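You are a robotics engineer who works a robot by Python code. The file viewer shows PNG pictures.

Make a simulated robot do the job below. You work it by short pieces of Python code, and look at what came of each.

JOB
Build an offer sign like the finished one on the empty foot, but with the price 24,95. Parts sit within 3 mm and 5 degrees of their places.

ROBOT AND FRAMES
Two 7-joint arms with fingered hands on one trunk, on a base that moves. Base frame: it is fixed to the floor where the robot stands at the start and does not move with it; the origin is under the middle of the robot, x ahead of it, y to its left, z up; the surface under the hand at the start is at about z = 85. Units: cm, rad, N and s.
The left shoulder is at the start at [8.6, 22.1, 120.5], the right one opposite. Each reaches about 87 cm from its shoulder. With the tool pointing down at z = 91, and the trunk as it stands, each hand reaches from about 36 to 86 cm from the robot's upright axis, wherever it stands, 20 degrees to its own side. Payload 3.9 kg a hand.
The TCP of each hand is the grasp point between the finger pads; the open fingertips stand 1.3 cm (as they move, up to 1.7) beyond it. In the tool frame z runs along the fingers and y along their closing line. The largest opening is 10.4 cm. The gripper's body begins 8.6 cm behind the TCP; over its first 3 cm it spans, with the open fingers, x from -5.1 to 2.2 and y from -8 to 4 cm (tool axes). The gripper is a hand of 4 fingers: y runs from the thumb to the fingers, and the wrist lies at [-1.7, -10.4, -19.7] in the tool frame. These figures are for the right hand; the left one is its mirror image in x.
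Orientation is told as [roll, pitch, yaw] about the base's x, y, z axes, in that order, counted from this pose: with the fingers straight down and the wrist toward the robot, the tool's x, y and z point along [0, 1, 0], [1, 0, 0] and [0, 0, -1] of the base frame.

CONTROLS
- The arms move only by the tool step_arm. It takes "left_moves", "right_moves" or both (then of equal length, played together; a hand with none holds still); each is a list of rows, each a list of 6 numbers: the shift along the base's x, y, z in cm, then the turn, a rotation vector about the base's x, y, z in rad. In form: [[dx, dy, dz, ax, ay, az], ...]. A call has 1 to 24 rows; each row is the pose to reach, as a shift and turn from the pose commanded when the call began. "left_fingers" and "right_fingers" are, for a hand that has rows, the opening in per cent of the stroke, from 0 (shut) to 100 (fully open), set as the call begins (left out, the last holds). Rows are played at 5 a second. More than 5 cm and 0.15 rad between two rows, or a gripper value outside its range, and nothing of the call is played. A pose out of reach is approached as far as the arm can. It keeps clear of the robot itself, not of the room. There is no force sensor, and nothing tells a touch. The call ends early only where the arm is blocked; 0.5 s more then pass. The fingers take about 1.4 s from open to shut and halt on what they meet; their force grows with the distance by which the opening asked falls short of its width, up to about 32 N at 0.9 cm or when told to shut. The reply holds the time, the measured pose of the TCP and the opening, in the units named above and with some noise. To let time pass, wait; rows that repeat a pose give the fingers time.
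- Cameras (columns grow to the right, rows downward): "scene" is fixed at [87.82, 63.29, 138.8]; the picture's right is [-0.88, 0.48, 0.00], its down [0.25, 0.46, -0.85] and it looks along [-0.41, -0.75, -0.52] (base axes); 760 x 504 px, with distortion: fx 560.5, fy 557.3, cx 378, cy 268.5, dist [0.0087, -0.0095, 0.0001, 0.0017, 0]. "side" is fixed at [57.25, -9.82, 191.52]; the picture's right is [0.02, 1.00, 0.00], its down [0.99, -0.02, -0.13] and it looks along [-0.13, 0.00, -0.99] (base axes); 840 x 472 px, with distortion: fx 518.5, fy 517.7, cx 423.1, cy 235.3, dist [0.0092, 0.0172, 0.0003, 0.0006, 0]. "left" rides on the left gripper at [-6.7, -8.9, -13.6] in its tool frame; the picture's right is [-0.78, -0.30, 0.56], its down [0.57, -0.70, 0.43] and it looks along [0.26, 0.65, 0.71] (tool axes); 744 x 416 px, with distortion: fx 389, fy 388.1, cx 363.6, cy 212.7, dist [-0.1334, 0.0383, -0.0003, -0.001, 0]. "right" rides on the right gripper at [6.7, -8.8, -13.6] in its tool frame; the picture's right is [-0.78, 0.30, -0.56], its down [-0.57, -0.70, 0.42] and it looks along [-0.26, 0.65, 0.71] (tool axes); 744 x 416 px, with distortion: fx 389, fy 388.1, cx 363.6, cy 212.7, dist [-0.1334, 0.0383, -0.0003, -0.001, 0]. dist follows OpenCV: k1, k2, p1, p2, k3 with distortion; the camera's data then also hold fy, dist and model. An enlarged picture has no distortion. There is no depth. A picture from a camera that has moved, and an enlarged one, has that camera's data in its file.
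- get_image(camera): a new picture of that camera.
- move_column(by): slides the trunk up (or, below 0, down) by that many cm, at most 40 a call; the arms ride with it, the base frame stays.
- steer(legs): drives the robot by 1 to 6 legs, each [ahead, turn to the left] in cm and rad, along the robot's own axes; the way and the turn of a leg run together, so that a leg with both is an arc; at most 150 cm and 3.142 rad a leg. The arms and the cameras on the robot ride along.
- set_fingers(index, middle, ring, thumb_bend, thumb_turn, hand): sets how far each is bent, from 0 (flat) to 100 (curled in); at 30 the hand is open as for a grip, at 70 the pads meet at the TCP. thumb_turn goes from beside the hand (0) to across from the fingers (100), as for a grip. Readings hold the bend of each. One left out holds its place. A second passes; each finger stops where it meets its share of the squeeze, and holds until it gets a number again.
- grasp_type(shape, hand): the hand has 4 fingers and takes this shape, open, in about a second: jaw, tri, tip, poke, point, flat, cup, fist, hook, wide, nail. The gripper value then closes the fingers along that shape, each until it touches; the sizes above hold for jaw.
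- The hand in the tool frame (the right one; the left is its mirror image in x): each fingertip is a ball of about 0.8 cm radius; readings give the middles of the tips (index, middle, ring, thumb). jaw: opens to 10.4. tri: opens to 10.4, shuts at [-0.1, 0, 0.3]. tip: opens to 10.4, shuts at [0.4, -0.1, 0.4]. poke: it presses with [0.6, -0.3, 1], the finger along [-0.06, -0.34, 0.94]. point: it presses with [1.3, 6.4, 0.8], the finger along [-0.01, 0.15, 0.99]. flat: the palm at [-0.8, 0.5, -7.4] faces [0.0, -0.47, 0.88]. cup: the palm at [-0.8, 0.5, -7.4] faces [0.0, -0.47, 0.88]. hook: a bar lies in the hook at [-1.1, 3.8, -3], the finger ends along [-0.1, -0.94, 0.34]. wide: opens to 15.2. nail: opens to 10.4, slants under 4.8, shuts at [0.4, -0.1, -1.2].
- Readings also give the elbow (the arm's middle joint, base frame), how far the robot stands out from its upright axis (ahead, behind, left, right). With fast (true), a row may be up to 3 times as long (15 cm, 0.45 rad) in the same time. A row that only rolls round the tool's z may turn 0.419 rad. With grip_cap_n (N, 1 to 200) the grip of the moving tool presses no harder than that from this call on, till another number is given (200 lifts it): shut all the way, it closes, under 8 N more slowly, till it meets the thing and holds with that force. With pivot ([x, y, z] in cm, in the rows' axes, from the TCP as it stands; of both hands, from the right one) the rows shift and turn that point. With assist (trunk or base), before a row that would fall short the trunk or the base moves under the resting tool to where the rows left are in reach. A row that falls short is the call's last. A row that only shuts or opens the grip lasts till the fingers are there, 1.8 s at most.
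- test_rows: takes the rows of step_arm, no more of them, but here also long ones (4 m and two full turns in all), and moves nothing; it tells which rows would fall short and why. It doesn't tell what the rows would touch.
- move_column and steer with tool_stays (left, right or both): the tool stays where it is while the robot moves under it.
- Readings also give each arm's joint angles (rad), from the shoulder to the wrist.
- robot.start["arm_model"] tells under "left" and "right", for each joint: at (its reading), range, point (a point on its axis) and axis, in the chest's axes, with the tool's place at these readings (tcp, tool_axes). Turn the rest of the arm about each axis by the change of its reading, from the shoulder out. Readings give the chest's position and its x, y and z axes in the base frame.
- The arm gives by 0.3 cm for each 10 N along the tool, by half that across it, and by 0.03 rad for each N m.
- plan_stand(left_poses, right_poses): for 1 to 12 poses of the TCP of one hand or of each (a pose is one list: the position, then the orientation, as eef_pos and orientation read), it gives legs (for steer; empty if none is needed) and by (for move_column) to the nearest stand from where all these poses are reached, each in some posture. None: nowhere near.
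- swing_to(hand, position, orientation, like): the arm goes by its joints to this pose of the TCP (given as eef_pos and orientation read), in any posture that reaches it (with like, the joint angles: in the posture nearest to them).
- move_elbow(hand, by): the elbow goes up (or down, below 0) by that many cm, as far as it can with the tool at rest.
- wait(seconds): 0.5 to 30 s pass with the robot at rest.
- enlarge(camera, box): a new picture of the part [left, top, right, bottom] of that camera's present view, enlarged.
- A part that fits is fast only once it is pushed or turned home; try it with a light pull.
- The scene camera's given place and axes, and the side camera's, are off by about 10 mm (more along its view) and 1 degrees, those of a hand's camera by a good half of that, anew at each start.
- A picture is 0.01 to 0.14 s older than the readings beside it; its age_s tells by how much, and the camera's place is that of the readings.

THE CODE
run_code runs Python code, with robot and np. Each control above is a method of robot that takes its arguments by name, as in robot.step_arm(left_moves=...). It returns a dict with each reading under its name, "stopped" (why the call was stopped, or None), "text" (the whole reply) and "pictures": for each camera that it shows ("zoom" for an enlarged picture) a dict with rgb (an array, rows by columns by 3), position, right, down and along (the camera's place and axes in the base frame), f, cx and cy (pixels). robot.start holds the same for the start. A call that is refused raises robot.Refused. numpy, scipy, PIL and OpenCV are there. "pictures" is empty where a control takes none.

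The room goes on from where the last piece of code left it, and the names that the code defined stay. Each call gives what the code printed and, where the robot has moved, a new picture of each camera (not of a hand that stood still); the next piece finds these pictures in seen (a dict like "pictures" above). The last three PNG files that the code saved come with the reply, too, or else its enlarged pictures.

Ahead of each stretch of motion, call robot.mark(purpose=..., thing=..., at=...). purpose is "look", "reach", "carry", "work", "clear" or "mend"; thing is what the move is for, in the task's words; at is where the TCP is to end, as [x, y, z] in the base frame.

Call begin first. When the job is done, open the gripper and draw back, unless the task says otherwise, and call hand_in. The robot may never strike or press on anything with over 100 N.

Request:
begin()

```text
The code runs in /workdir/runs/start0.
time_s: 0.0
left_eef_pos: [58.51, 15.9, 113.29]
left_orientation: [0.0, 0.001, 0.001]
left_finger_gap: 10.37
left_shape: jaw
left_bend: [30.0, 30.0, 30.0, 30.0, 98.0]
left_fingertips: [[-1.19, 5.9, 0.26], [1.09, 5.97, 0.45], [3.52, 5.93, 0.02], [0.04, -5.96, 0.13]]
left_joint angles: [0.895, 0.805, -0.431, 2.061, 0.806, -1.841, 0.899]
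left_elbow: [30.76, 38.57, 110.9]
right_eef_pos: [50.58, -33.54, 113.74]
right_orientation: [0.0, 0.002, -0.001]
right_finger_gap: 10.34
right_shape: jaw
right_bend: [30.0, 30.0, 30.0, 30.0, 98.0]
right_fingertips: [[1.26, 5.9, 0.27], [-1.13, 5.96, 0.34], [-3.55, 5.9, 0.0], [0.03, -6.05, 0.08]]
right_joint angles: [0.464, 2.185, -0.297, 2.285, 1.719, -0.843, 0.763]
right_elbow: [7.01, -46.46, 136.22]
trunk travel left (down, up): [-65.0, 29.0]
robot x, y, heading: [0.17, -0.07, 0.002]
stands out: [66.2, 23.5, 46.3, 54.3]
chest position: [0.0, -0.08, 119.83]
chest axes: [[1.0, 0.0, -0.0002], [0.0, 1.0, 0.0001], [0.0002, -0.0001, 1.0]]
at 0 s; pictures: scene, right, left, side
```

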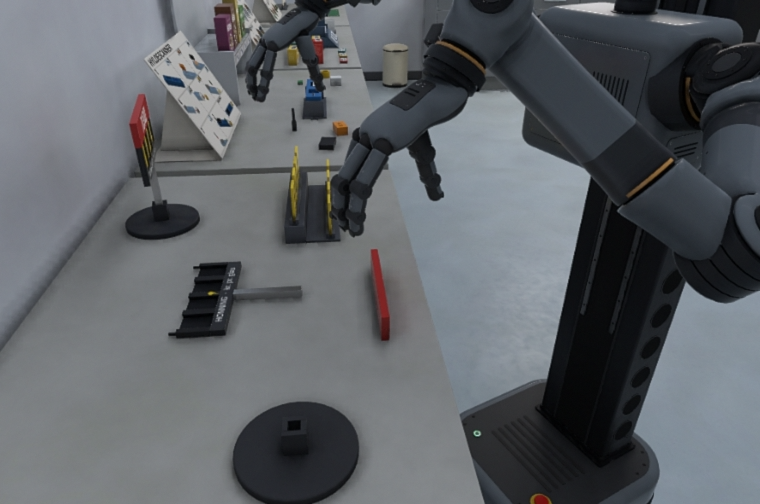

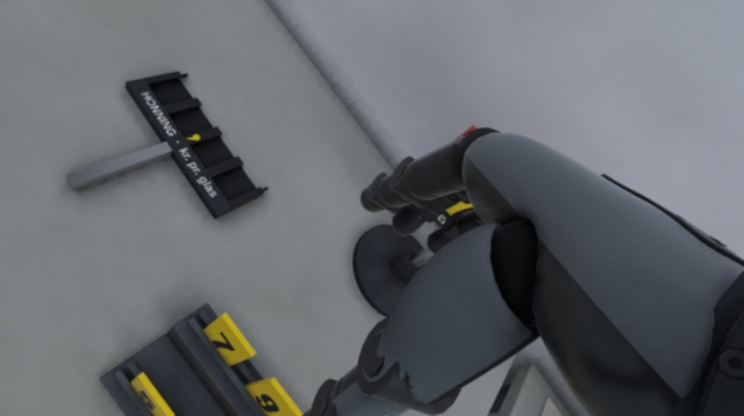

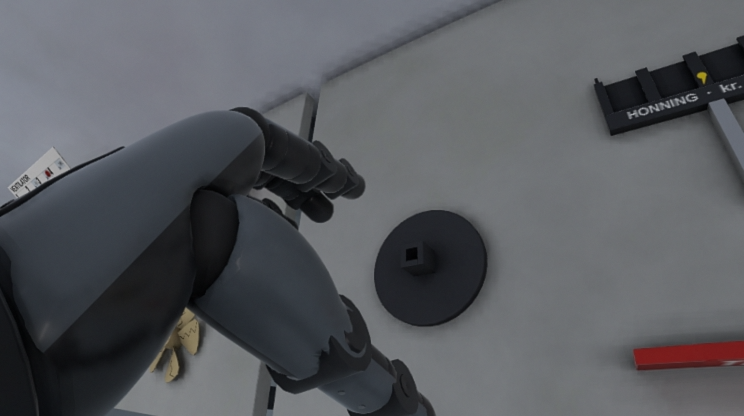

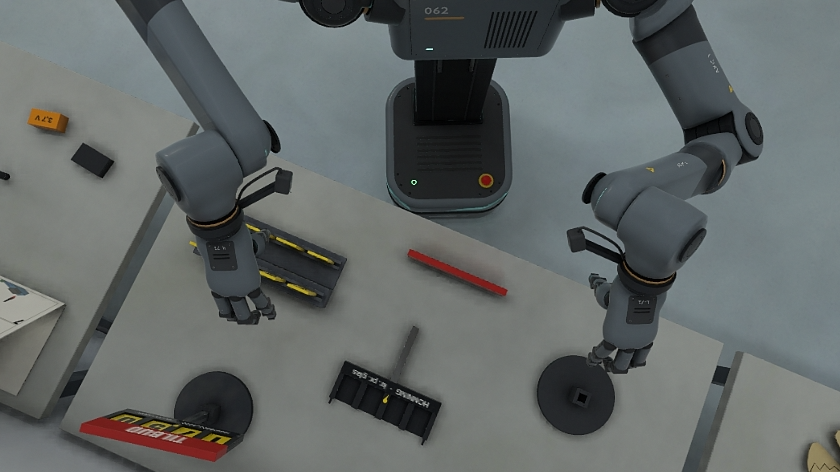

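```python
from PIL import Image
def save(p,name):
    Image.fromarray(p['rgb']).save(name)
print(robot.start.keys())
for k,v in robot.start['pictures'].items():
    print(k,{a:(b if a!='rgb' else b.shape) for a,b in v.items()})
print(robot.start['arm_model'])
Z={}
def zoom(cam,box,name):
    r=robot.enlarge(camera=cam,box=box); p=r['pictures']['zoom']; Z[name]=p; save(p,name+'.png'); return p
zoom('side',[60,350,280,472],'s_fin')
zoom('side',[310,310,470,460],'s_frame')
zoom('side',[180,200,370,320],'s_rack')
```

```text
dict_keys(['stopped', 'text', 'time_s', 'left_eef_pos', 'left_orientation', 'left_finger_gap', 'left_shape', 'left_bend', 'left_fingertips', 'left_joint angles', 'left_elbow', 'right_eef_pos', 'right_orientation', 'right_finger_gap', 'right_shape', 'right_bend', 'right_fingertips', 'right_joint angles', 'right_elbow', 'trunk travel left (down, up)', 'robot x, y, heading', 'stands out', 'chest position', 'chest axes', 'pictures', 'arm_model'])
scene {'position': array([ 87.82,  63.29, 138.8 ]), 'right': array([-0.8772,  0.4801,  0.    ]), 'down': array([ 0.2495,  0.4557, -0.8544]), 'along': array([-0.4103, -0.7495, -0.5195]), 'f': 560.5, 'cx': 378.0, 'cy': 268.5, 'fy': 557.3, 'dist': array([ 0.0087, -0.0095,  0.0001,  0.0017,  0.    ]), 'model': 'radial', 'age_s': 0.097, 'rgb': (504, 760, 3)}
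right {'position': array([ 41.86, -26.69, 127.35]), 'right': array([ 0.2968, -0.7762,  0.5563]), 'down': array([-0.7007, -0.5728, -0.4253]), 'along': array([ 0.6487, -0.2637, -0.7139]), 'f': 389.0, 'cx': 363.6, 'cy': 212.7, 'fy': 388.1, 'dist': array([-0.1334,  0.0383, -0.0003, -0.001 ,  0.    ]), 'model': 'radial', 'age_s': 0.105, 'rgb': (416, 744, 3)}
left {'position': array([ 49.73,   9.24, 126.95]), 'right': array([-0.2966, -0.776 , -0.5567]), 'down': array([-0.7015,  0.5725, -0.4242]), 'along': array([ 0.6479,  0.2648, -0.7143]), 'f': 389.0, 'cx': 363.6, 'cy': 212.7, 'fy': 388.1, 'dist': array([-0.1334,  0.0383, -0.0003, -0.001 ,  0.    ]), 'model': 'radial', 'age_s': 0.1, 'rgb': (416, 744, 3)}
side {'position': array([ 57.25,  -9.82, 191.52]), 'right': array([0.0233, 0.9997, 0.    ]), 'down': array([ 0.9912, -0.0231, -0.1302]), 'along': array([-0.1301,  0.003 , -0.9915]), 'f': 518.5, 'cx': 423.1, 'cy': 235.3, 'fy': 517.7, 'dist': array([0.0092, 0.0172, 0.0003, 0.0006, 0.    ]), 'model': 'radial', 'age_s': 0.098, 'rgb': (472, 840, 3)}
{'left': {'at': [0.895, 0.80512, -0.43162, 2.06054, 0.80617, -1.8408, 0.89937], 'range': [[-1.15192, 2.96706], [-0.40143, 2.56563], [-2.56563, 2.56563], [0.03491, 2.51327], [-2.86234, 2.86234], [-2.00713, 2.00713], [-3.00197, 3.00197]], 'point': [[6.98, 15.36, 0.01], [8.58, 22.08, 0.74], [14.51, 27.5, -2.55], [30.49, 38.58, -8.91], [36.79, 31.26, -3.02], [48.04, 17.62, 13.18], [51.35, 17.62, 8.79]], 'axis': [[0.0, -0.9554, -0.2955], [0.6253, -0.2305, 0.7455], [-0.6829, -0.6241, 0.3798], [0.0814, -0.5816, -0.8094], [-0.3194, 0.754, -0.574], [-0.6249, -0.623, -0.4706], [-0.6014, -0.0003, 0.799]], 'slides': [False, False, False, False, False, False, False], 'tcp': [58.47, 15.94, -6.48], 'tool_axes': [[-0.001, 1.0, -0.0004], [1.0, 0.001, -0.0006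], [-0.0006, -0.0004, -1.0]]}, 'right': {'at': [0.46478, 2.18445, -0.29671, 2.28376, 1.71915, -0.84369, 0.76271], 'range': [[-1.15192, 2.96706], [-0.40143, 2.56563], [-2.56563, 2.56563], [0.03491, 2.51327], [-2.86234, 2.86234], [-2.00713, 2.00713], [-3.00197, 3.00197]], 'point': [[6.98, -15.35, 0.01], [7.9, -22.23, 0.22], [6.7, -29.41, 4.94], [6.82, -46.25, 16.56], [17.48, -42.55, 15.93], [40.15, -35.04, 13.71], [43.46, -35.04, 9.32]], 'axis': [[0.0, -0.9553, 0.2956], [-0.8938, -0.1325, -0.4284], [-0.1384, -0.8272, 0.5446], [-0.1465, 0.5609, 0.8148], [0.8314, 0.5162, -0.2058], [0.5518, -0.723, 0.4156], [0.6017, 0.0001, -0.7987]], 'slides': [False, False, False, False, False, False, False], 'tcp': [50.59, -33.36, -5.94], 'tool_axes': [[0.0001, 1.0, 0.0002], [1.0, -0.0001, -0.0002], [-0.0002, 0.0002, -1.0]]}}
at 0 s; pictures: s_fin.png, s_frame.png, s_rack.png
```

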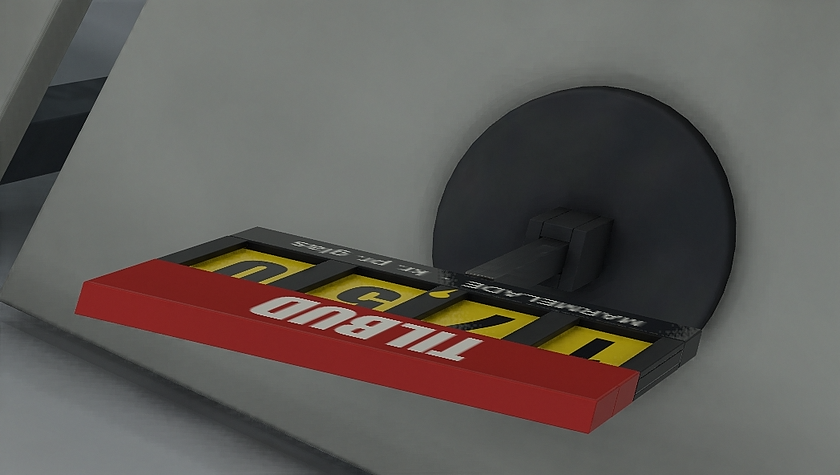

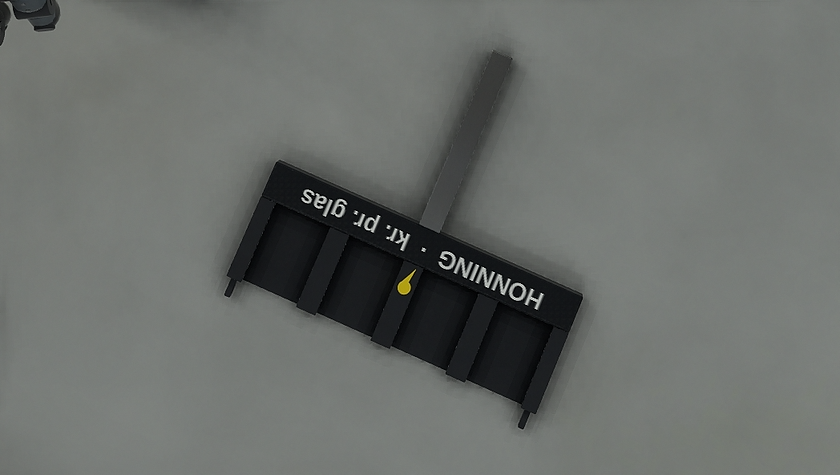

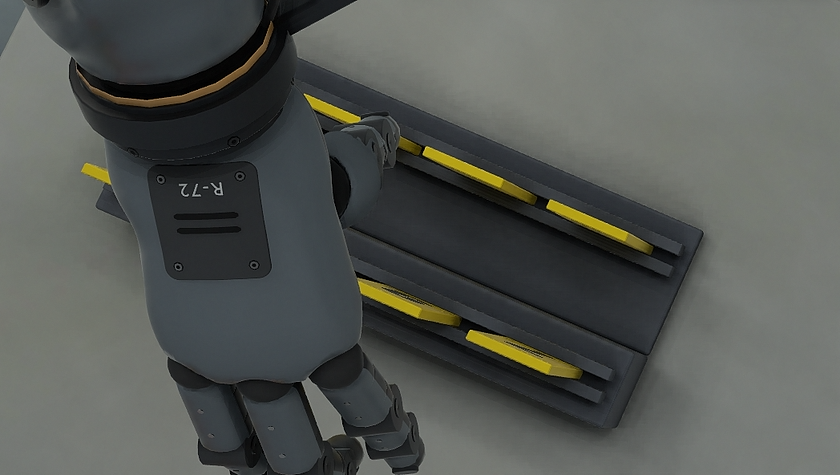

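```python
zoom('scene',[100,80,240,250],'c_fin')
zoom('scene',[150,240,320,350],'c_frame')
zoom('scene',[260,130,370,255],'c_rack')
```

```text
at 0 s; pictures: c_fin.png, c_frame.png, c_rack.png
```

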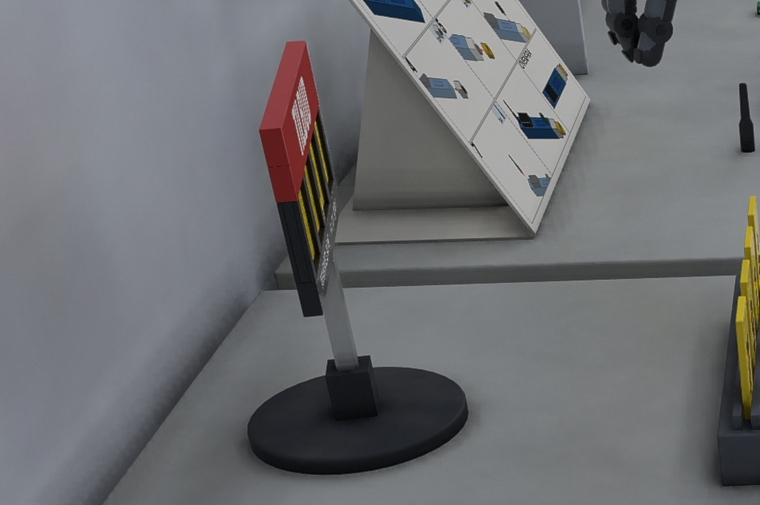

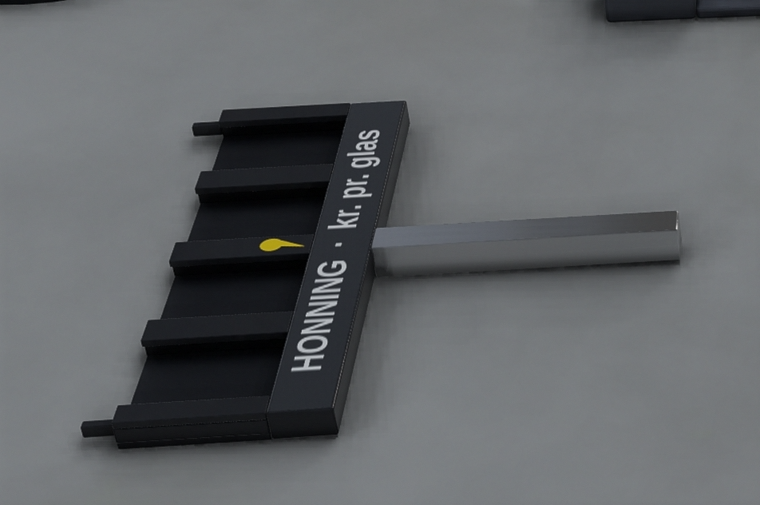

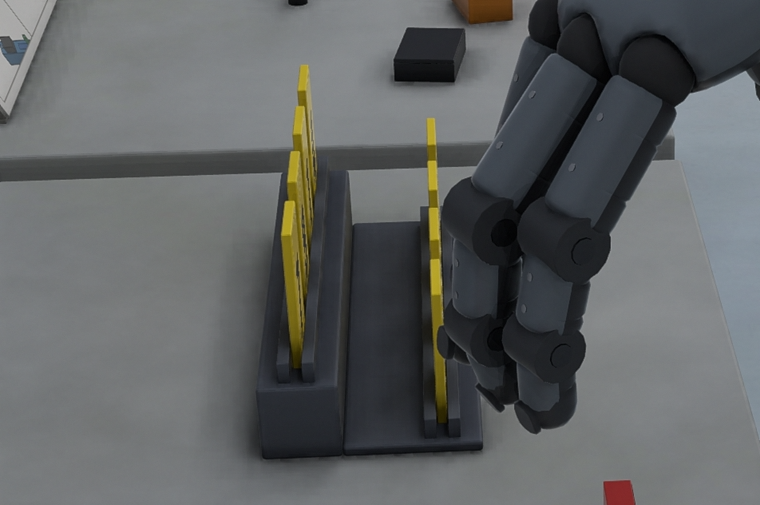

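```python
zoom('scene',[330,235,430,350],'c_head')
zoom('scene',[220,390,380,504],'c_foot')
zoom('side',[395,230,520,310],'s_head')
```

```text
at 0 s; pictures: c_head.png, c_foot.png, s_head.png
```

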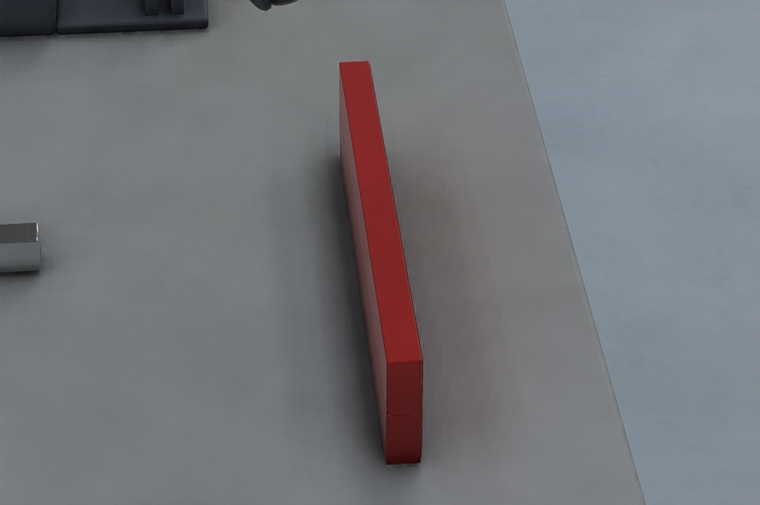

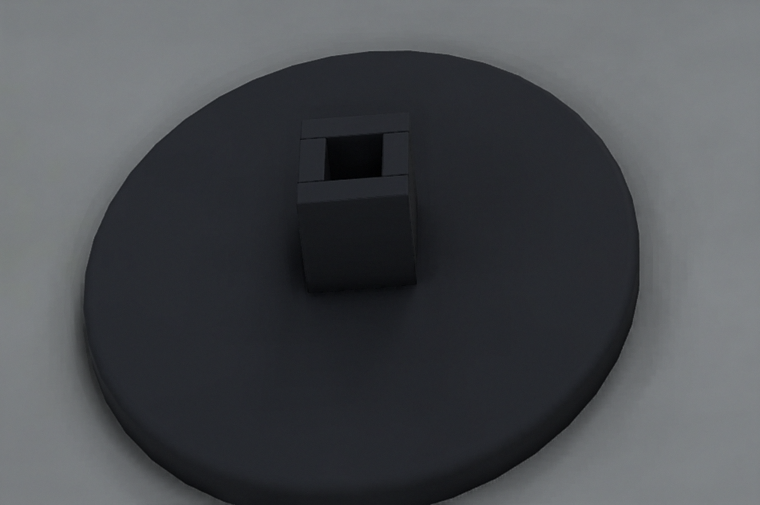

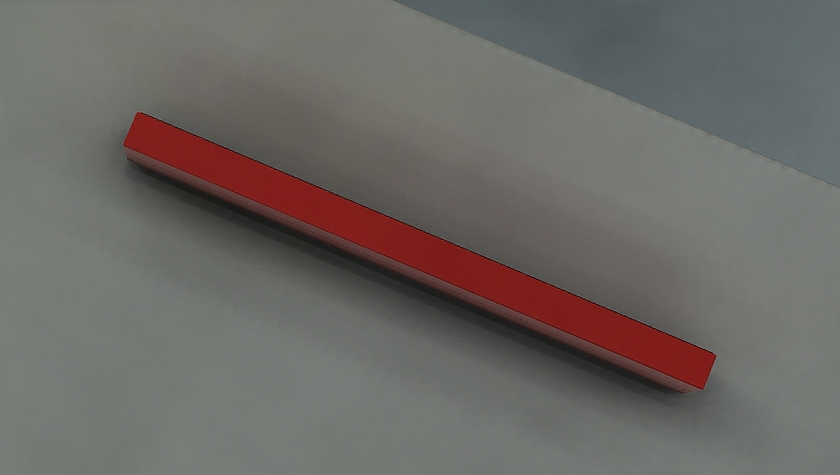

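```python
zoom('right',[60,50,290,230],'r_frame')
zoom('right',[90,290,320,416],'r_rack')
zoom('left',[580,20,744,180],'l_frame')
```

```text
at 0 s; pictures: r_frame.png, r_rack.png, l_frame.png
```

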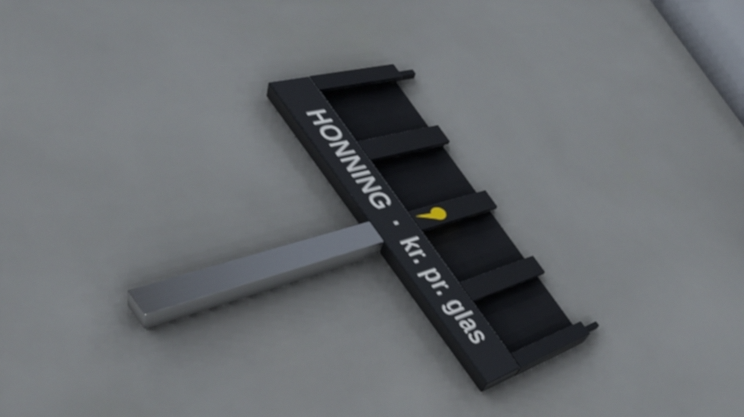

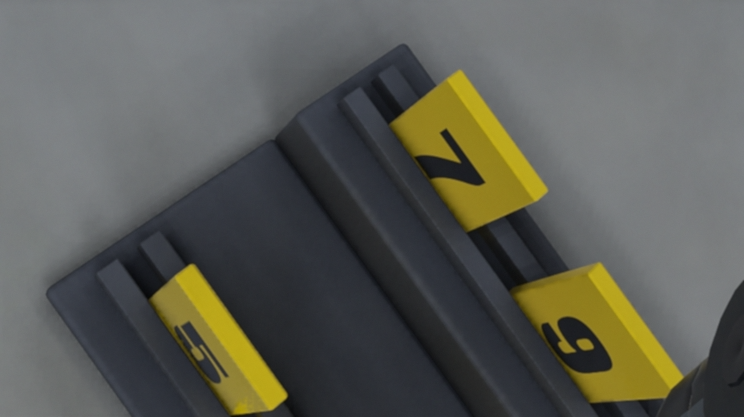

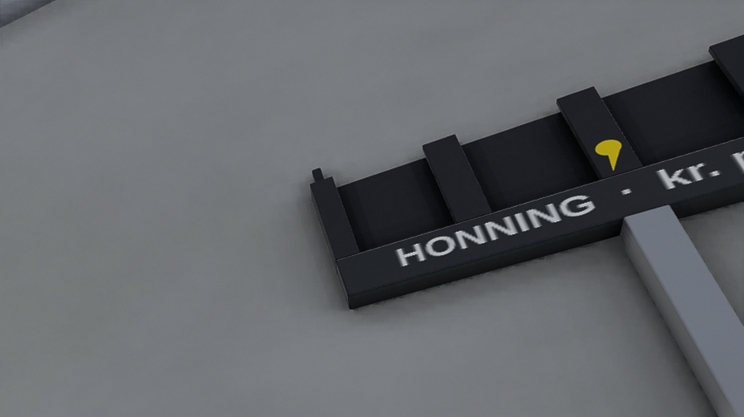

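```python
import cv2
from scipy.spatial.transform import Rotation as Rot
from scipy.optimize import least_squares
np.set_printoptions(precision=3,suppress=True,linewidth=150)
def ray(p,uv):
    u,v=uv
    fy=p.get('fy',p['f'])
    if 'dist' in p and p['dist'] is not None and np.any(np.array(p['dist'])!=0):
        K=np.array([[p['f'],0,p['cx']],[0,fy,p['cy']],[0,0,1]])
        x,y=cv2.undistortPoints(np.array([[[u,v]]],float),K,np.array(p['dist'],float))[0,0]
    else:
        x=(u-p['cx'])/p['f']; y=(v-p['cy'])/fy
    d=np.array(p['right'])*x+np.array(p['down'])*y+np.array(p['along'])
    return np.array(p['position'],float),d/np.linalg.norm(d)
def onz(p,uv,z):
    o,d=ray(p,uv); return o+d*(z-o[2])/d[2]
def tri(obs):
    A=np.zeros((3,3));b=np.zeros(3);rs=[]
    for p,uv in obs:
        o,d=ray(p,uv);M=np.eye(3)-np.outer(d,d);A+=M;b+=M@o;rs.append((o,M))
    X=np.linalg.solve(A,b)
    return X,[round(float(np.linalg.norm(M@(X-o))),2) for o,M in rs]
def proj(p,X):
    X=np.atleast_2d(X)-np.array(p['position'])
    c=np.stack([X@np.array(p['right']),X@np.array(p['down']),X@np.array(p['along'])],1)
    x=c[:,0]/c[:,2];y=c[:,1]/c[:,2]
    if 'dist' in p and p['dist'] is not None:
        k1,k2,p1,p2,k3=p['dist'];r2=x*x+y*y;s=1+k1*r2+k2*r2*r2+k3*r2**3
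        x,y=x*s+2*p1*x*y+p2*(r2+2*x*x),y*s+p1*(r2+2*y*y)+2*p2*x*y
    return np.stack([x*p['f']+p['cx'],y*p.get('fy',p['f'])+p['cy']],1)
print({a:b for a,b in Z['s_frame'].items() if a!='rgb'})
def bright(name,g=0.55):
    im=Z[name]['rgb'].astype(float)/255
    Image.fromarray((np.clip(im**g*1.1,0,1)*255).astype(np.uint8)).save(name+'_b.png')
def zoomb(cam,box,name,g=0.55):
    r=robot.enlarge(camera=cam,box=box); p=r['pictures']['zoom']; Z[name]=p; bright(name,g); return p
zoomb('side',[510,350,660,440],'s_foot')
zoomb('left',[360,200,500,335],'l_foot')
zoomb('scene',[250,400,340,470],'c_sock')
```

```text
{'position': array([ 57.25,  -9.82, 191.52]), 'right': array([0.023, 1.   , 0.   ]), 'down': array([ 0.991, -0.023, -0.13 ]), 'along': array([-0.13 ,  0.003, -0.992]), 'f': 1643.3, 'cx': 524.7, 'cy': -237.0, 'age_s': 0.098}
at 0 s; pictures: s_foot_b.png, l_foot_b.png, c_sock_b.png
```

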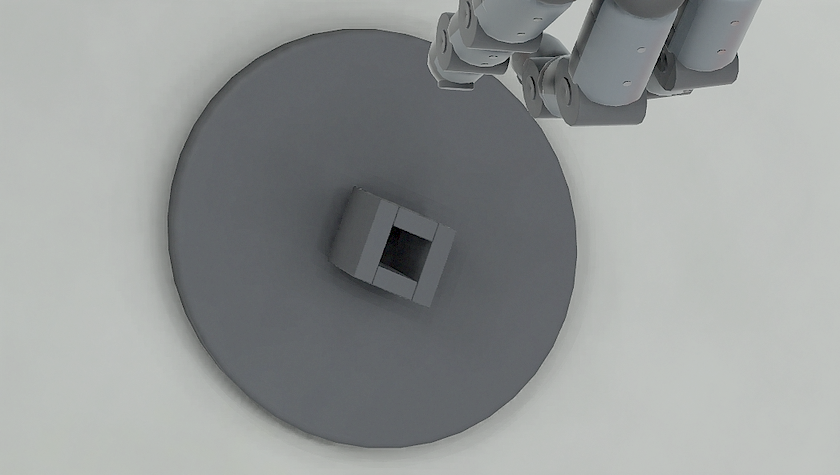

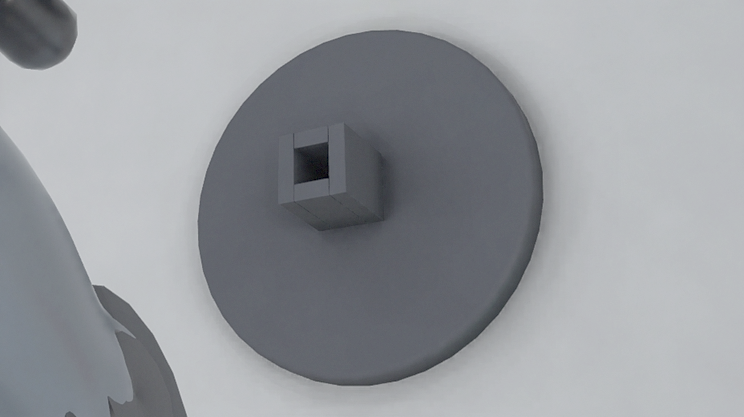

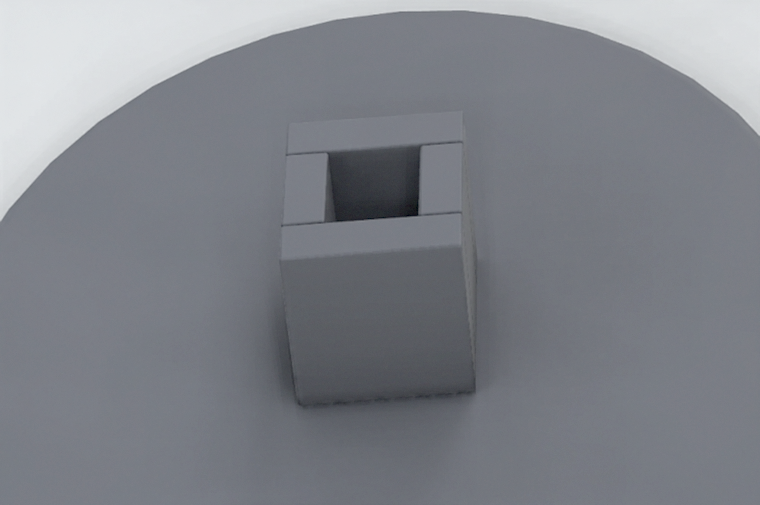

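```python
zoomb('scene',[160,295,250,345],'c_fr1',0.5)
zoomb('scene',[175,250,265,305],'c_fr2',0.5)
zoomb('side',[320,355,450,450],'s_fr1',0.5)
```

```text
at 0 s; pictures: c_fr1_b.png, c_fr2_b.png, s_fr1_b.png
```

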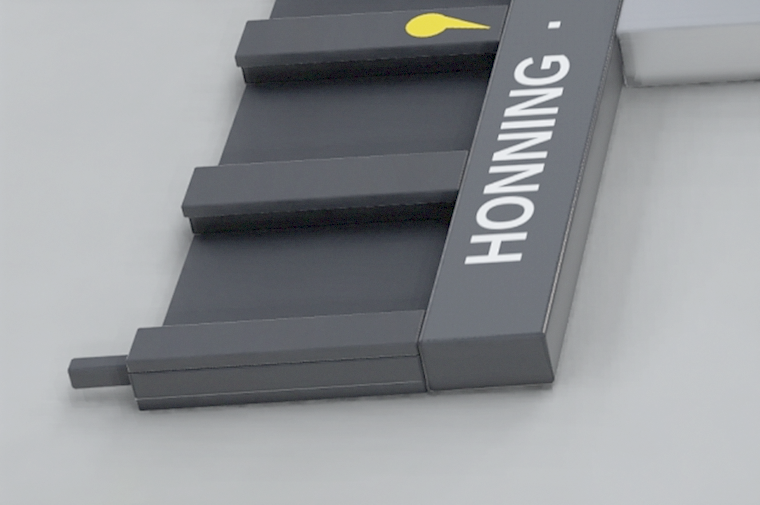

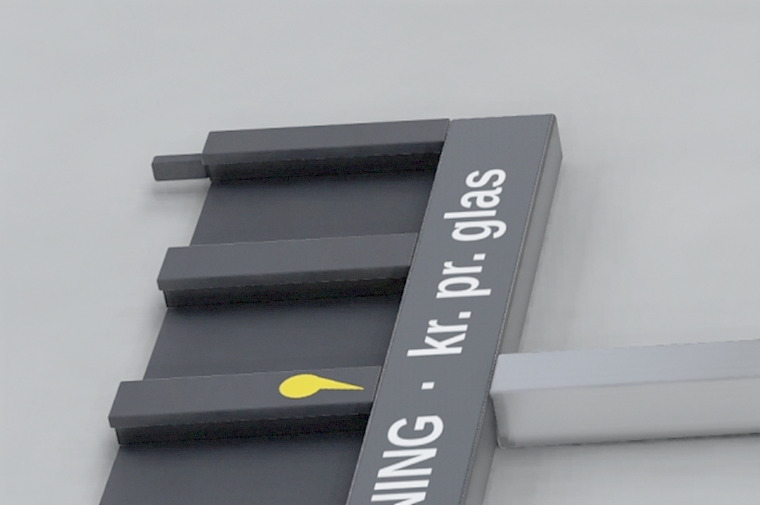

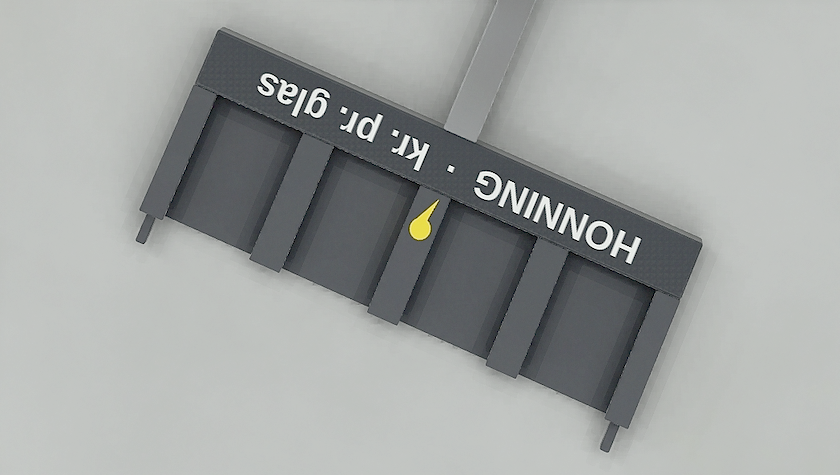

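```python
zoomb('scene',[115,88,185,195],'c_fin1',0.6)
zoomb('side',[160,400,260,470],'s_fin1',0.6)
zoomb('side',[70,395,170,460],'s_fin2',0.6)
```

```text
at 0 s; pictures: c_fin1_b.png, s_fin1_b.png, s_fin2_b.png
```

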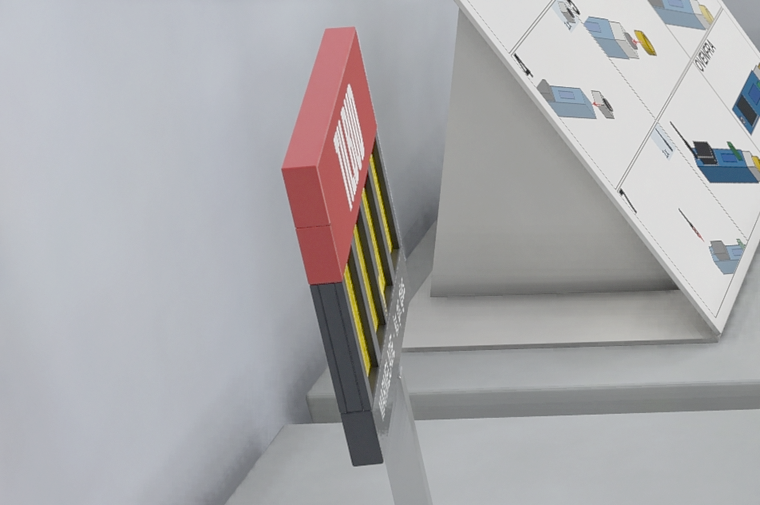

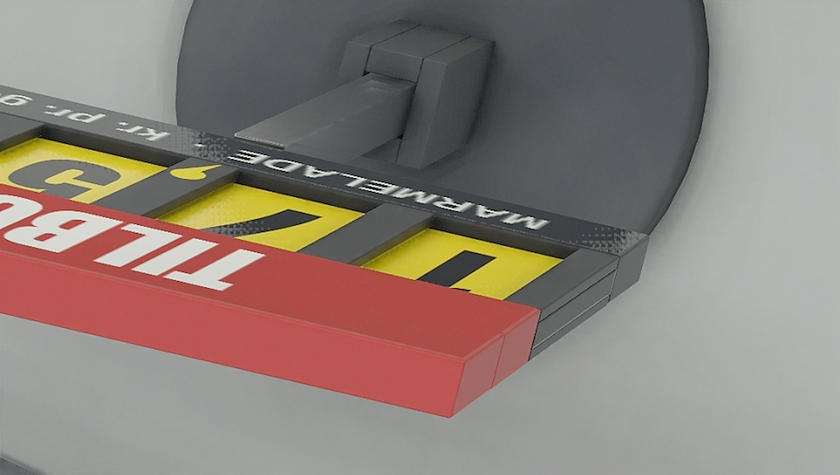

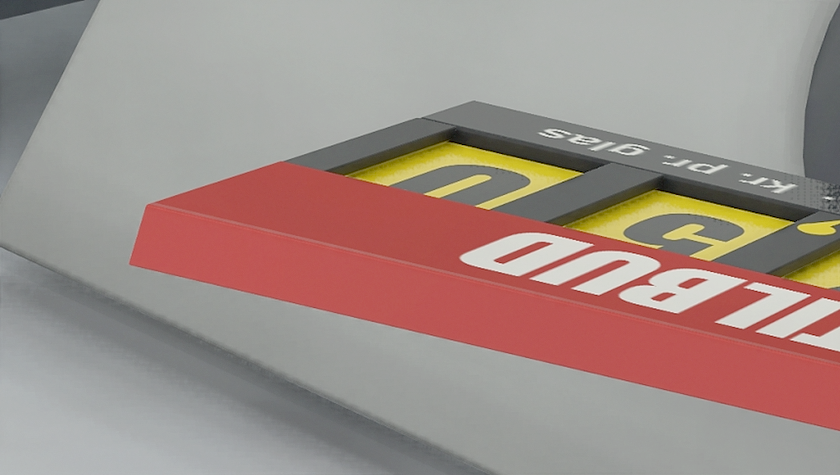

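```python
zoomb('left',[620,320,744,390],'l_head',0.6)
zoomb('side',[265,235,360,315],'s_rack1',0.6)
zoomb('scene',[275,165,350,250],'c_rack1',0.6)
```

```text
at 0 s; pictures: l_head_b.png, s_rack1_b.png, c_rack1_b.png
```

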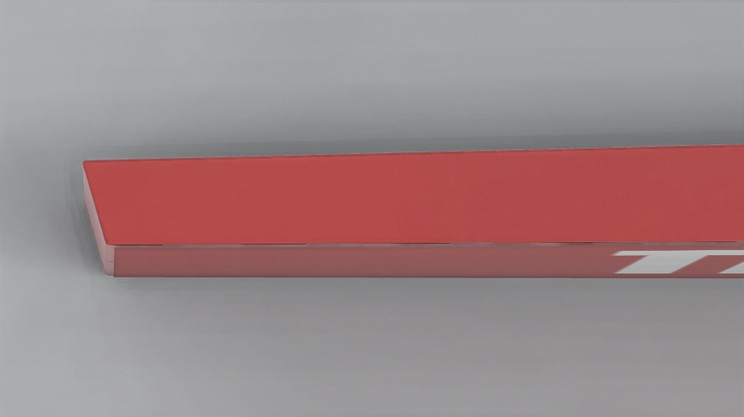

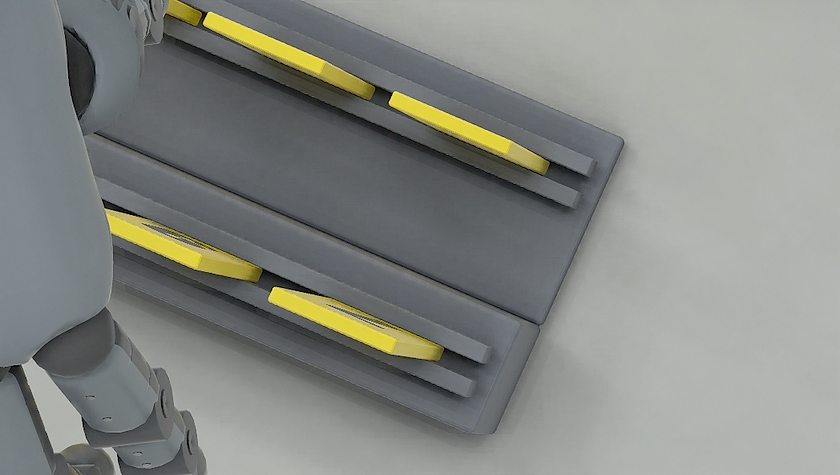

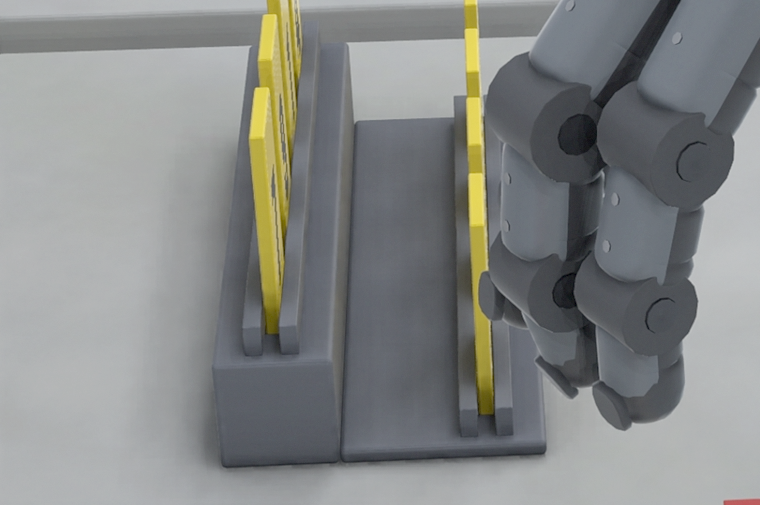

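```python
zoomb('right',[110,60,280,225],'r_fr1',0.55)
zoomb('left',[585,35,744,145],'l_fr1',0.55)
zoomb('right',[55,130,190,205],'r_post',0.7)
```

```text
at 0 s; pictures: r_fr1_b.png, l_fr1_b.png, r_post_b.png
```

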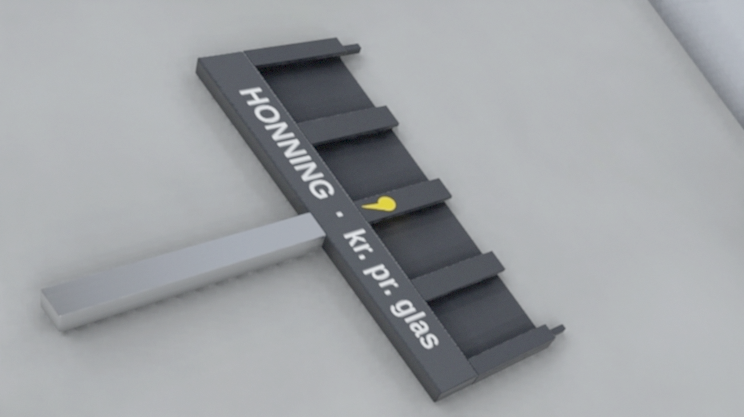

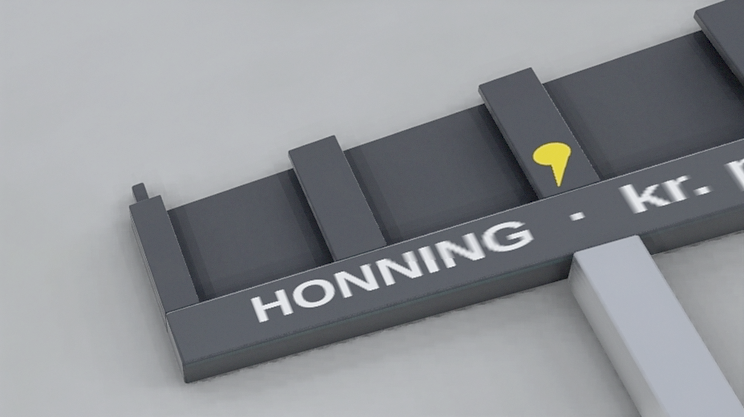

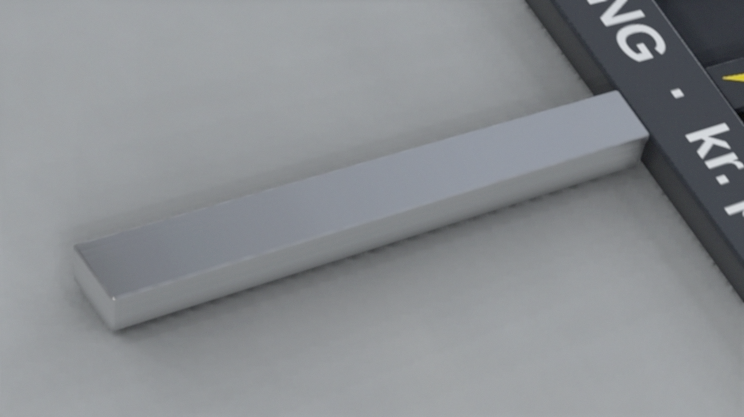

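```python
zoomb('side',[170,225,290,330],'s_rh',0.7)
zoomb('side',[575,265,695,380],'s_lh',0.7)
zoomb('scene',[325,65,475,245],'c_lh',0.7)
R0=robot.start
```

```text
at 0 s; pictures: s_rh_b.png, s_lh_b.png, c_lh_b.png
```

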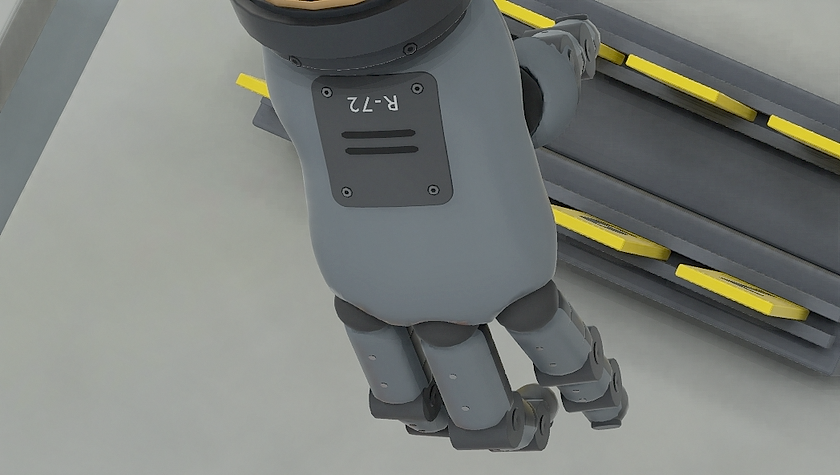

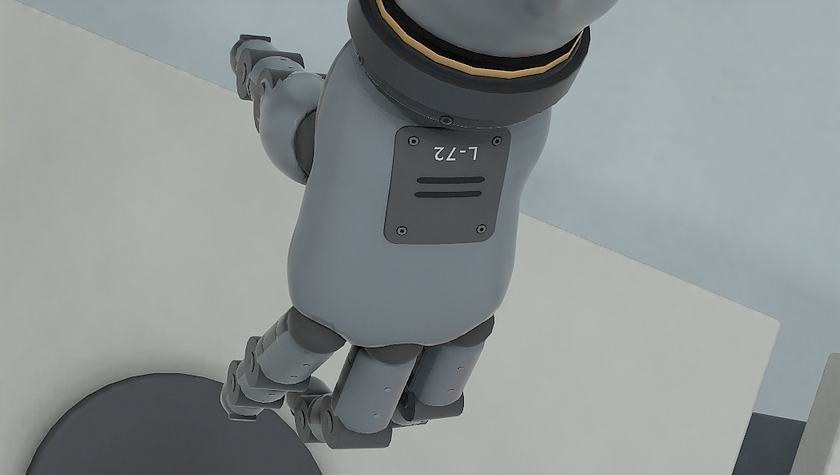

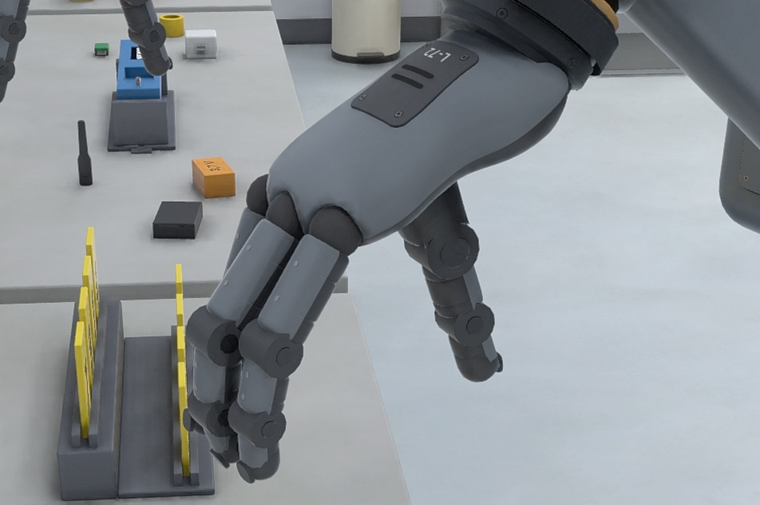

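```python
T0=np.array([[0,1,0],[1,0,0],[0,0,-1]],float).T
def Rtool(o): return Rot.from_euler('xyz',o).as_matrix()@T0
def ori(Rm): return Rot.from_matrix(Rm@T0.T).as_euler('xyz')
def pose(r,h): return np.array(r[h+'_eef_pos'],float),Rtool(r[h+'_orientation'])
def Rz(a): return Rot.from_rotvec([0,0,a]).as_matrix()
def orth(p):
    M=np.stack([p['right'],p['down'],p['along']],1).astype(float)
    U,S,Vt=np.linalg.svd(M);return U@Vt
def corr(p,c):
    M=orth(p);q=dict(p)
    q['position']=np.array(p['position'])+M@c[3:6]
    M2=M@Rot.from_rotvec(c[:3]).as_matrix()
    q['right'],q['down'],q['along']=M2[:,0],M2[:,1],M2[:,2]
    return q
class BA:
    def __init__(s): s.P={};s.pr={};s.obs=[];s.ex=[]
    def par(s,n,v,sig=None):
        s.P[n]=np.array(v,float)
        if sig is not None: s.pr[n]=(np.array(v,float),np.array(sig,float))
    def add(s,pic,cam,fn,uv,sig=2.0,tag=''): s.obs.append((pic,cam,fn,np.array(uv,float),sig,tag))
    def res(s,P,full=False):
        out=[];cache={}
        for pic,cam,fn,uv,sig,tag in s.obs:
            if pic not in cache: cache[pic]=corr(Z[pic],P[cam])
            out.append((proj(cache[pic],fn(P))[0]-uv)/sig)
        if full: return out
        for n,(v,sg) in s.pr.items(): out.append(np.ravel((P[n]-v)/sg))
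        for f in s.ex: out.append(np.ravel(f(P)))
        return np.concatenate(out)
    def solve(s,show=2.0):
        names=list(s.P);sh=[s.P[n].shape for n in names];sz=[s.P[n].size for n in names];ix=np.cumsum([0]+sz)
        def un(x): return {n:x[ix[i]:ix[i+1]].reshape(sh[i]) for i,n in enumerate(names)}
        x0=np.concatenate([np.ravel(s.P[n]) for n in names])
        r=least_squares(lambda x:s.res(un(x)),x0,loss='soft_l1',f_scale=2.0,x_scale='jac',max_nfev=40)
        s.P=un(r.x);s.sd=un(np.sqrt(np.abs(np.diag(np.linalg.pinv(r.jac.T@r.jac)))))
        rr=s.res(s.P,True)
        print('rms',np.sqrt(np.mean(np.square(rr))))
        for o,e in zip(s.obs,rr):
            if np.abs(e).max()>show: print('  ',o[0],o[5],o[3],e*o[4])
    def show(s,names=None):
        for n in names or s.P: print(n,s.P[n],'+-',s.sd[n])
B=BA()
for c in ['scene','side']: B.par(c,np.zeros(6),[.012]*3+[.7,.7,1.2])
for c in ['left','right']: B.par(c,np.zeros(6),[.007]*3+[.4,.4,.6])
B.par('zt',85,1.5)
def loc(P,n,v): # object frame: x = away from robot, y = left, z up from table
    q=P[n];return np.array([q[0],q[1],P['zt']])+Rz(q[2])@np.array(v,float)
# socket
B.par('foot',[77,22,-.41]);B.par('sock',[1.7,.9,5.5,1.5]) # outer half, inner half, top h, plate h
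sg={'FR':(-1,-1),'FL':(-1,1),'BL':(1,1),'BR':(1,-1)}
def sk(k,i,h): return lambda P:loc(P,'foot',[sg[k][0]*P['sock'][i],sg[k][1]*P['sock'][i],P['sock'][h]])
for pic,cam,i,h,d in [('s_foot','side',0,2,dict(FR=(382,198),FL=(457,230),BL=(429,307),BR=(354,276))),
  ('c_sock','scene',0,2,dict(BR=(289,123),FR=(463,111),FL=(462,246),BL=(280,260))),
  ('l_foot','left',0,2,dict(BL=(278,136),BR=(344,122),FR=(346,192),FL=(279,204))),
  ('s_foot','side',1,2,dict(FR=(393,225),FL=(432,241),BL=(418,282),BR=(379,264))),
  ('c_sock','scene',1,2,dict(BR=(328,152),FR=(421,145),FL=(419,215),BL=(324,222))),
  ('l_foot','left',1,2,dict(BL=(294,148),BR=(328,142),FR=(329,177),FL=(294,184))),
  ('c_sock','scene',0,3,dict(FL=(476,391),BL=(297,405))),('s_foot','side',0,3,dict(FR=(356,186),BR=(328,260))),('l_foot','left',0,3,dict(FR=(384,220),FL=(320,231)))]:
    for k,uv in d.items(): B.add(pic,cam,sk(k,i,h),uv,2,'sock'+k)
# frame: origin at post/bar junction
B.par('frame',[71,-15,-.41]);B.par('fd',[10.5,1.6,2.4,8,12,.8,5.1,.7,1.]) # half w, thick, bar h, rail top, post len, post half, pitch, lip half, end lip w
def fr(f): return lambda P:loc(P,'frame',f(*P['fd']))
FP={'A':fr(lambda w,t,b,h,L,p,s,l,e:[0,-w,t]),'B':fr(lambda w,t,b,h,L,p,s,l,e:[0,w,t]),'B0':fr(lambda w,t,b,h,L,p,s,l,e:[0,w,0]),'A0':fr(lambda w,t,b,h,L,p,s,l,e:[0,-w,0]),
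'A2':fr(lambda w,t,b,h,L,p,s,l,e:[b,-w,t]),'B2':fr(lambda w,t,b,h,L,p,s,l,e:[b,w,t]),'C':fr(lambda w,t,b,h,L,p,s,l,e:[h,w,t]),'C0':fr(lambda w,t,b,h,L,p,s,l,e:[h,w,0]),'D':fr(lambda w,t,b,h,L,p,s,l,e:[h,-w,t]),
'Ci':fr(lambda w,t,b,h,L,p,s,l,e:[h,w-e,t]),'Di':fr(lambda w,t,b,h,L,p,s,l,e:[h,-w+e,t]),
'PL':fr(lambda w,t,b,h,L,p,s,l,e:[-L,p,t/2+p]),'PR':fr(lambda w,t,b,h,L,p,s,l,e:[-L,-p,t/2+p]),'PL0':fr(lambda w,t,b,h,L,p,s,l,e:[-L,p,t/2-p]),'PR0':fr(lambda w,t,b,h,L,p,s,l,e:[-L,-p,t/2-p]),
'JL':fr(lambda w,t,b,h,L,p,s,l,e:[0,p,t/2+p]),'JR':fr(lambda w,t,b,h,L,p,s,l,e:[0,-p,t/2+p])}
for j in (-1,0,1):
    for nm,q in (('L',1),('R',-1)): FP['r%d%s'%(j,nm)]=fr(lambda w,t,b,h,L,p,s,l,e,j=j,q=q:[h,j*s+q*l,t])
for pic,cam,d in [('s_fr1','side',{'A':(221,31),'B':(702,243),'A2':(195,85),'B2':(679,298),'C':(628,428),'Ci':(605,418),'D':(139,209),'Di':(162,219),'r-1R':(249,259),'r-1L':(280,272),'r0R':(367,311),'r0L':(398,324),'r1R':(486,364),'r1L':(516,378),'JR':(444,128),'JL':(475,141)}),
 ('s_frame','side',{'PR':(495,52),'PL':(513,59)}),
 ('c_fr1','scene',{'B':(544,334),'B0':(554,382),'B2':(419,341),'C':(126,361),'Ci':(137,329),'C0':(138,410),'r1R':(195,168),'r1L':(182,207),'r0R':(247,21),'r0L':(235,56)}),
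 ('c_fr2','scene',{'A':(554,114),'A0':(563,157),'A2':(450,120),'D':(208,132),'Di':(202,153),'r-1R':(168,248),'r-1L':(158,279),'r0R':(120,382),'r0L':(108,417),'JR':(497,355),'JL':(490,392)}),
 ('c_frame','scene',{'PR':(678,211),'PL':(679,230),'PL0':(680,261)}),
 ('r_fr1','right',{'B':(198,58),'B2':(244,51),'C':(337,38),'r1L':(386,105),'r1R':(399,124),'r0L':(438,178),'r0R':(452,197),'r-1L':(491,251),'r-1R':(506,269),'A':(439,393),'A0':(436,402)}),
 ('r_post','right',{'PL':(74,246),'PR':(114,298),'PR0':(116,332),'JL':(616,91),'JR':(649,135)}),
 ('l_fr1','left',{'B':(183,363),'B0':(185,383),'B2':(166,312),'C':(130,205),'Ci':(161,195),'r1L':(289,151),'r1R':(334,135),'r0L':(479,85),'r0R':(531,67),'JL':(574,252),'JR':(638,235)})]:
    for k,uv in d.items(): B.add(pic,cam,FP[k],uv,2,k)
# header
B.par('head',[50,-3,-.41]);B.par('hd',[.8,10.5,5])
def hh(k,top): return lambda P:loc(P,'head',[sg[k][0]*P['hd'][0],sg[k][1]*P['hd'][1],P['hd'][2]*top])
for pic,cam,top,d in [('s_head','side',1,dict(FR=(138,112),FL=(716,355),BL=(703,389),BR=(124,146))),('c_head','scene',1,dict(BR=(340,63),FR=(369,61),FL=(422,361),BL=(386,362))),('c_head','scene',0,dict(FL=(421,462),BL=(387,464))),('l_head','left',1,dict(BL=(83,161),FL=(108,245))),('l_head','left',0,dict(FL=(114,277)))]:
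    for k,uv in d.items(): B.add(pic,cam,hh(k,top),uv,2,'head'+k)
# cards (top face) and rack corners
B.par('cd',[.2,2.2])
def card(n,k): return lambda P:P[n][:3]+Rz(P[n][3])@np.array([sg[k][0]*P['cd'][0],sg[k][1]*P['cd'][1],0])
B.par('b0',[58,-31,96,-.41]);B.par('f0',[52,-29,93,-.41])
for pic,cam,n,d in [('r_rack','right','b0',dict(BL=(461,69),FL=(447,80),FR=(534,201),BR=(548,190))),('s_rack1','side','b0',dict(FR=(274,287),BR=(268,301),FL=(397,340),BL=(391,354))),('c_rack1','scene','b0',dict(BR=(255,88),FR=(269,87),BL=(250,139),FL=(264,139))),
  ('r_rack','right','f0',dict(BL=(194,263),BR=(288,397),FR=(272,410))),('s_rack1','side','f0',dict(FR=(395,91),BR=(389,104),FL=(513,142),BL=(507,155))),('c_rack1','scene','f0',dict(BR=(468,174),FR=(482,173)))]:
    for k,uv in d.items(): B.add(pic,cam,card(n,k),uv,2,n+k)
B.par('rk1',[50,-24,86]);B.par('rk2',[60,-28,89])
for pic,cam,n,uv in [('r_rack','right','rk1',(47,292)),('s_rack1','side','rk1',(624,139)),('c_rack1','scene','rk1',(547,444)),('r_rack','right','rk2',(404,43)),('s_rack1','side','rk2',(473,434)),('c_rack1','scene','rk2',(213,366))]:
    B.add(pic,cam,lambda P,n=n:P[n],uv,3,n)
# hand labels
B.par('lab',[[-3,-3,-12],[0,-3,-12],[0,-1,-10],[-3,-1,-10]])
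def lab(r,h,i):
    t,Rm=pose(r,h);m=np.array([1 if h=='right' else -1,1,1])
    return lambda P:t+Rm@(P['lab'][i]*m)
for pic,cam,h,d in [('s_rh','side','right',{0:(328,92),1:(417,89),2:(433,189),3:(346,191)}),('s_lh','side','left',{1:(413,141),0:(497,141),3:(481,229),2:(402,230)}),('c_lh','scene','left',{0:(465,58),3:(398,114),2:(363,97)})]:
    for i,uv in d.items(): B.add(pic,cam,lab(R0,h,i),uv,2.5,'lab%d'%i)
tl,Rl=pose(R0,'left')
B.add('c_lh','scene',lambda P:tl+Rl@np.array(R0['left_fingertips'][3]),(474,359),5,'thumb')
B.add('c_lh','scene',lambda P:tl+Rl@np.array(R0['left_fingertips'][2]),(258,457),5,'ring')
B.solve();B.show()
```

```text
rms 0.46646789182908976
   l_head headFL [114. 277.] [-4.717 -1.175]
scene [-0.011  0.008  0.009  1.137 -0.473 -0.957] +- [0.002 0.002 0.002 0.166 0.178 0.611]
side [ 0.014 -0.003 -0.     0.229 -0.651  0.713] +- [0.003 0.004 0.001 0.338 0.302 0.59 ]
left [-0.003  0.002 -0.012  0.004  0.296 -0.288] +- [0.003 0.003 0.002 0.237 0.186 0.169]
right [-0.002  0.013  0.007  0.042 -0.301 -0.454] +- [0.003 0.003 0.003 0.23  0.207 0.194]
zt 85.01211791235633 +- 0.23038816568555878
foot [73.387 19.597 -0.417] +- [0.228 0.225 0.006]
sock [1.439 0.75  4.595 1.153] +- [0.014 0.012 0.072 0.072]
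frame [ 70.188 -16.153  -0.426] +- [0.241 0.141 0.002]
fd [10.315  1.101  2.286  7.47  11.48   0.676  5.014  0.628  0.919] +- [0.07  0.034 0.032 0.055 0.083 0.013 0.039 0.015 0.035]
head [49.151 -3.062 -0.422] +- [0.163 0.12  0.003]
hd [ 0.618 10.343  4.265] +- [0.015 0.073 0.079]
cd [0.23  2.091] +- [0.013 0.022]
b0 [ 52.03  -32.665  95.945  -0.423] +- [0.177 0.218 0.195 0.009]
f0 [ 45.645 -29.79   92.517  -0.425] +- [0.168 0.212 0.215 0.01 ]
rk1 [ 45.538 -25.317  85.187] +- [0.179 0.21  0.266]
rk2 [ 55.507 -29.759  88.731] +- [0.198 0.221 0.248]
lab [[ -2.757  -2.823 -12.856]
 [ -0.385  -2.885 -12.541]
 [ -0.315  -0.206 -11.309]
 [ -2.748  -0.185 -11.304]] +- [[0.193 0.169 0.215]
 [0.394 0.188 0.965]
 [0.177 0.174 0.209]
 [0.192 0.174 0.208]]
at 0 s; pictures: none, as the robot has not moved
```

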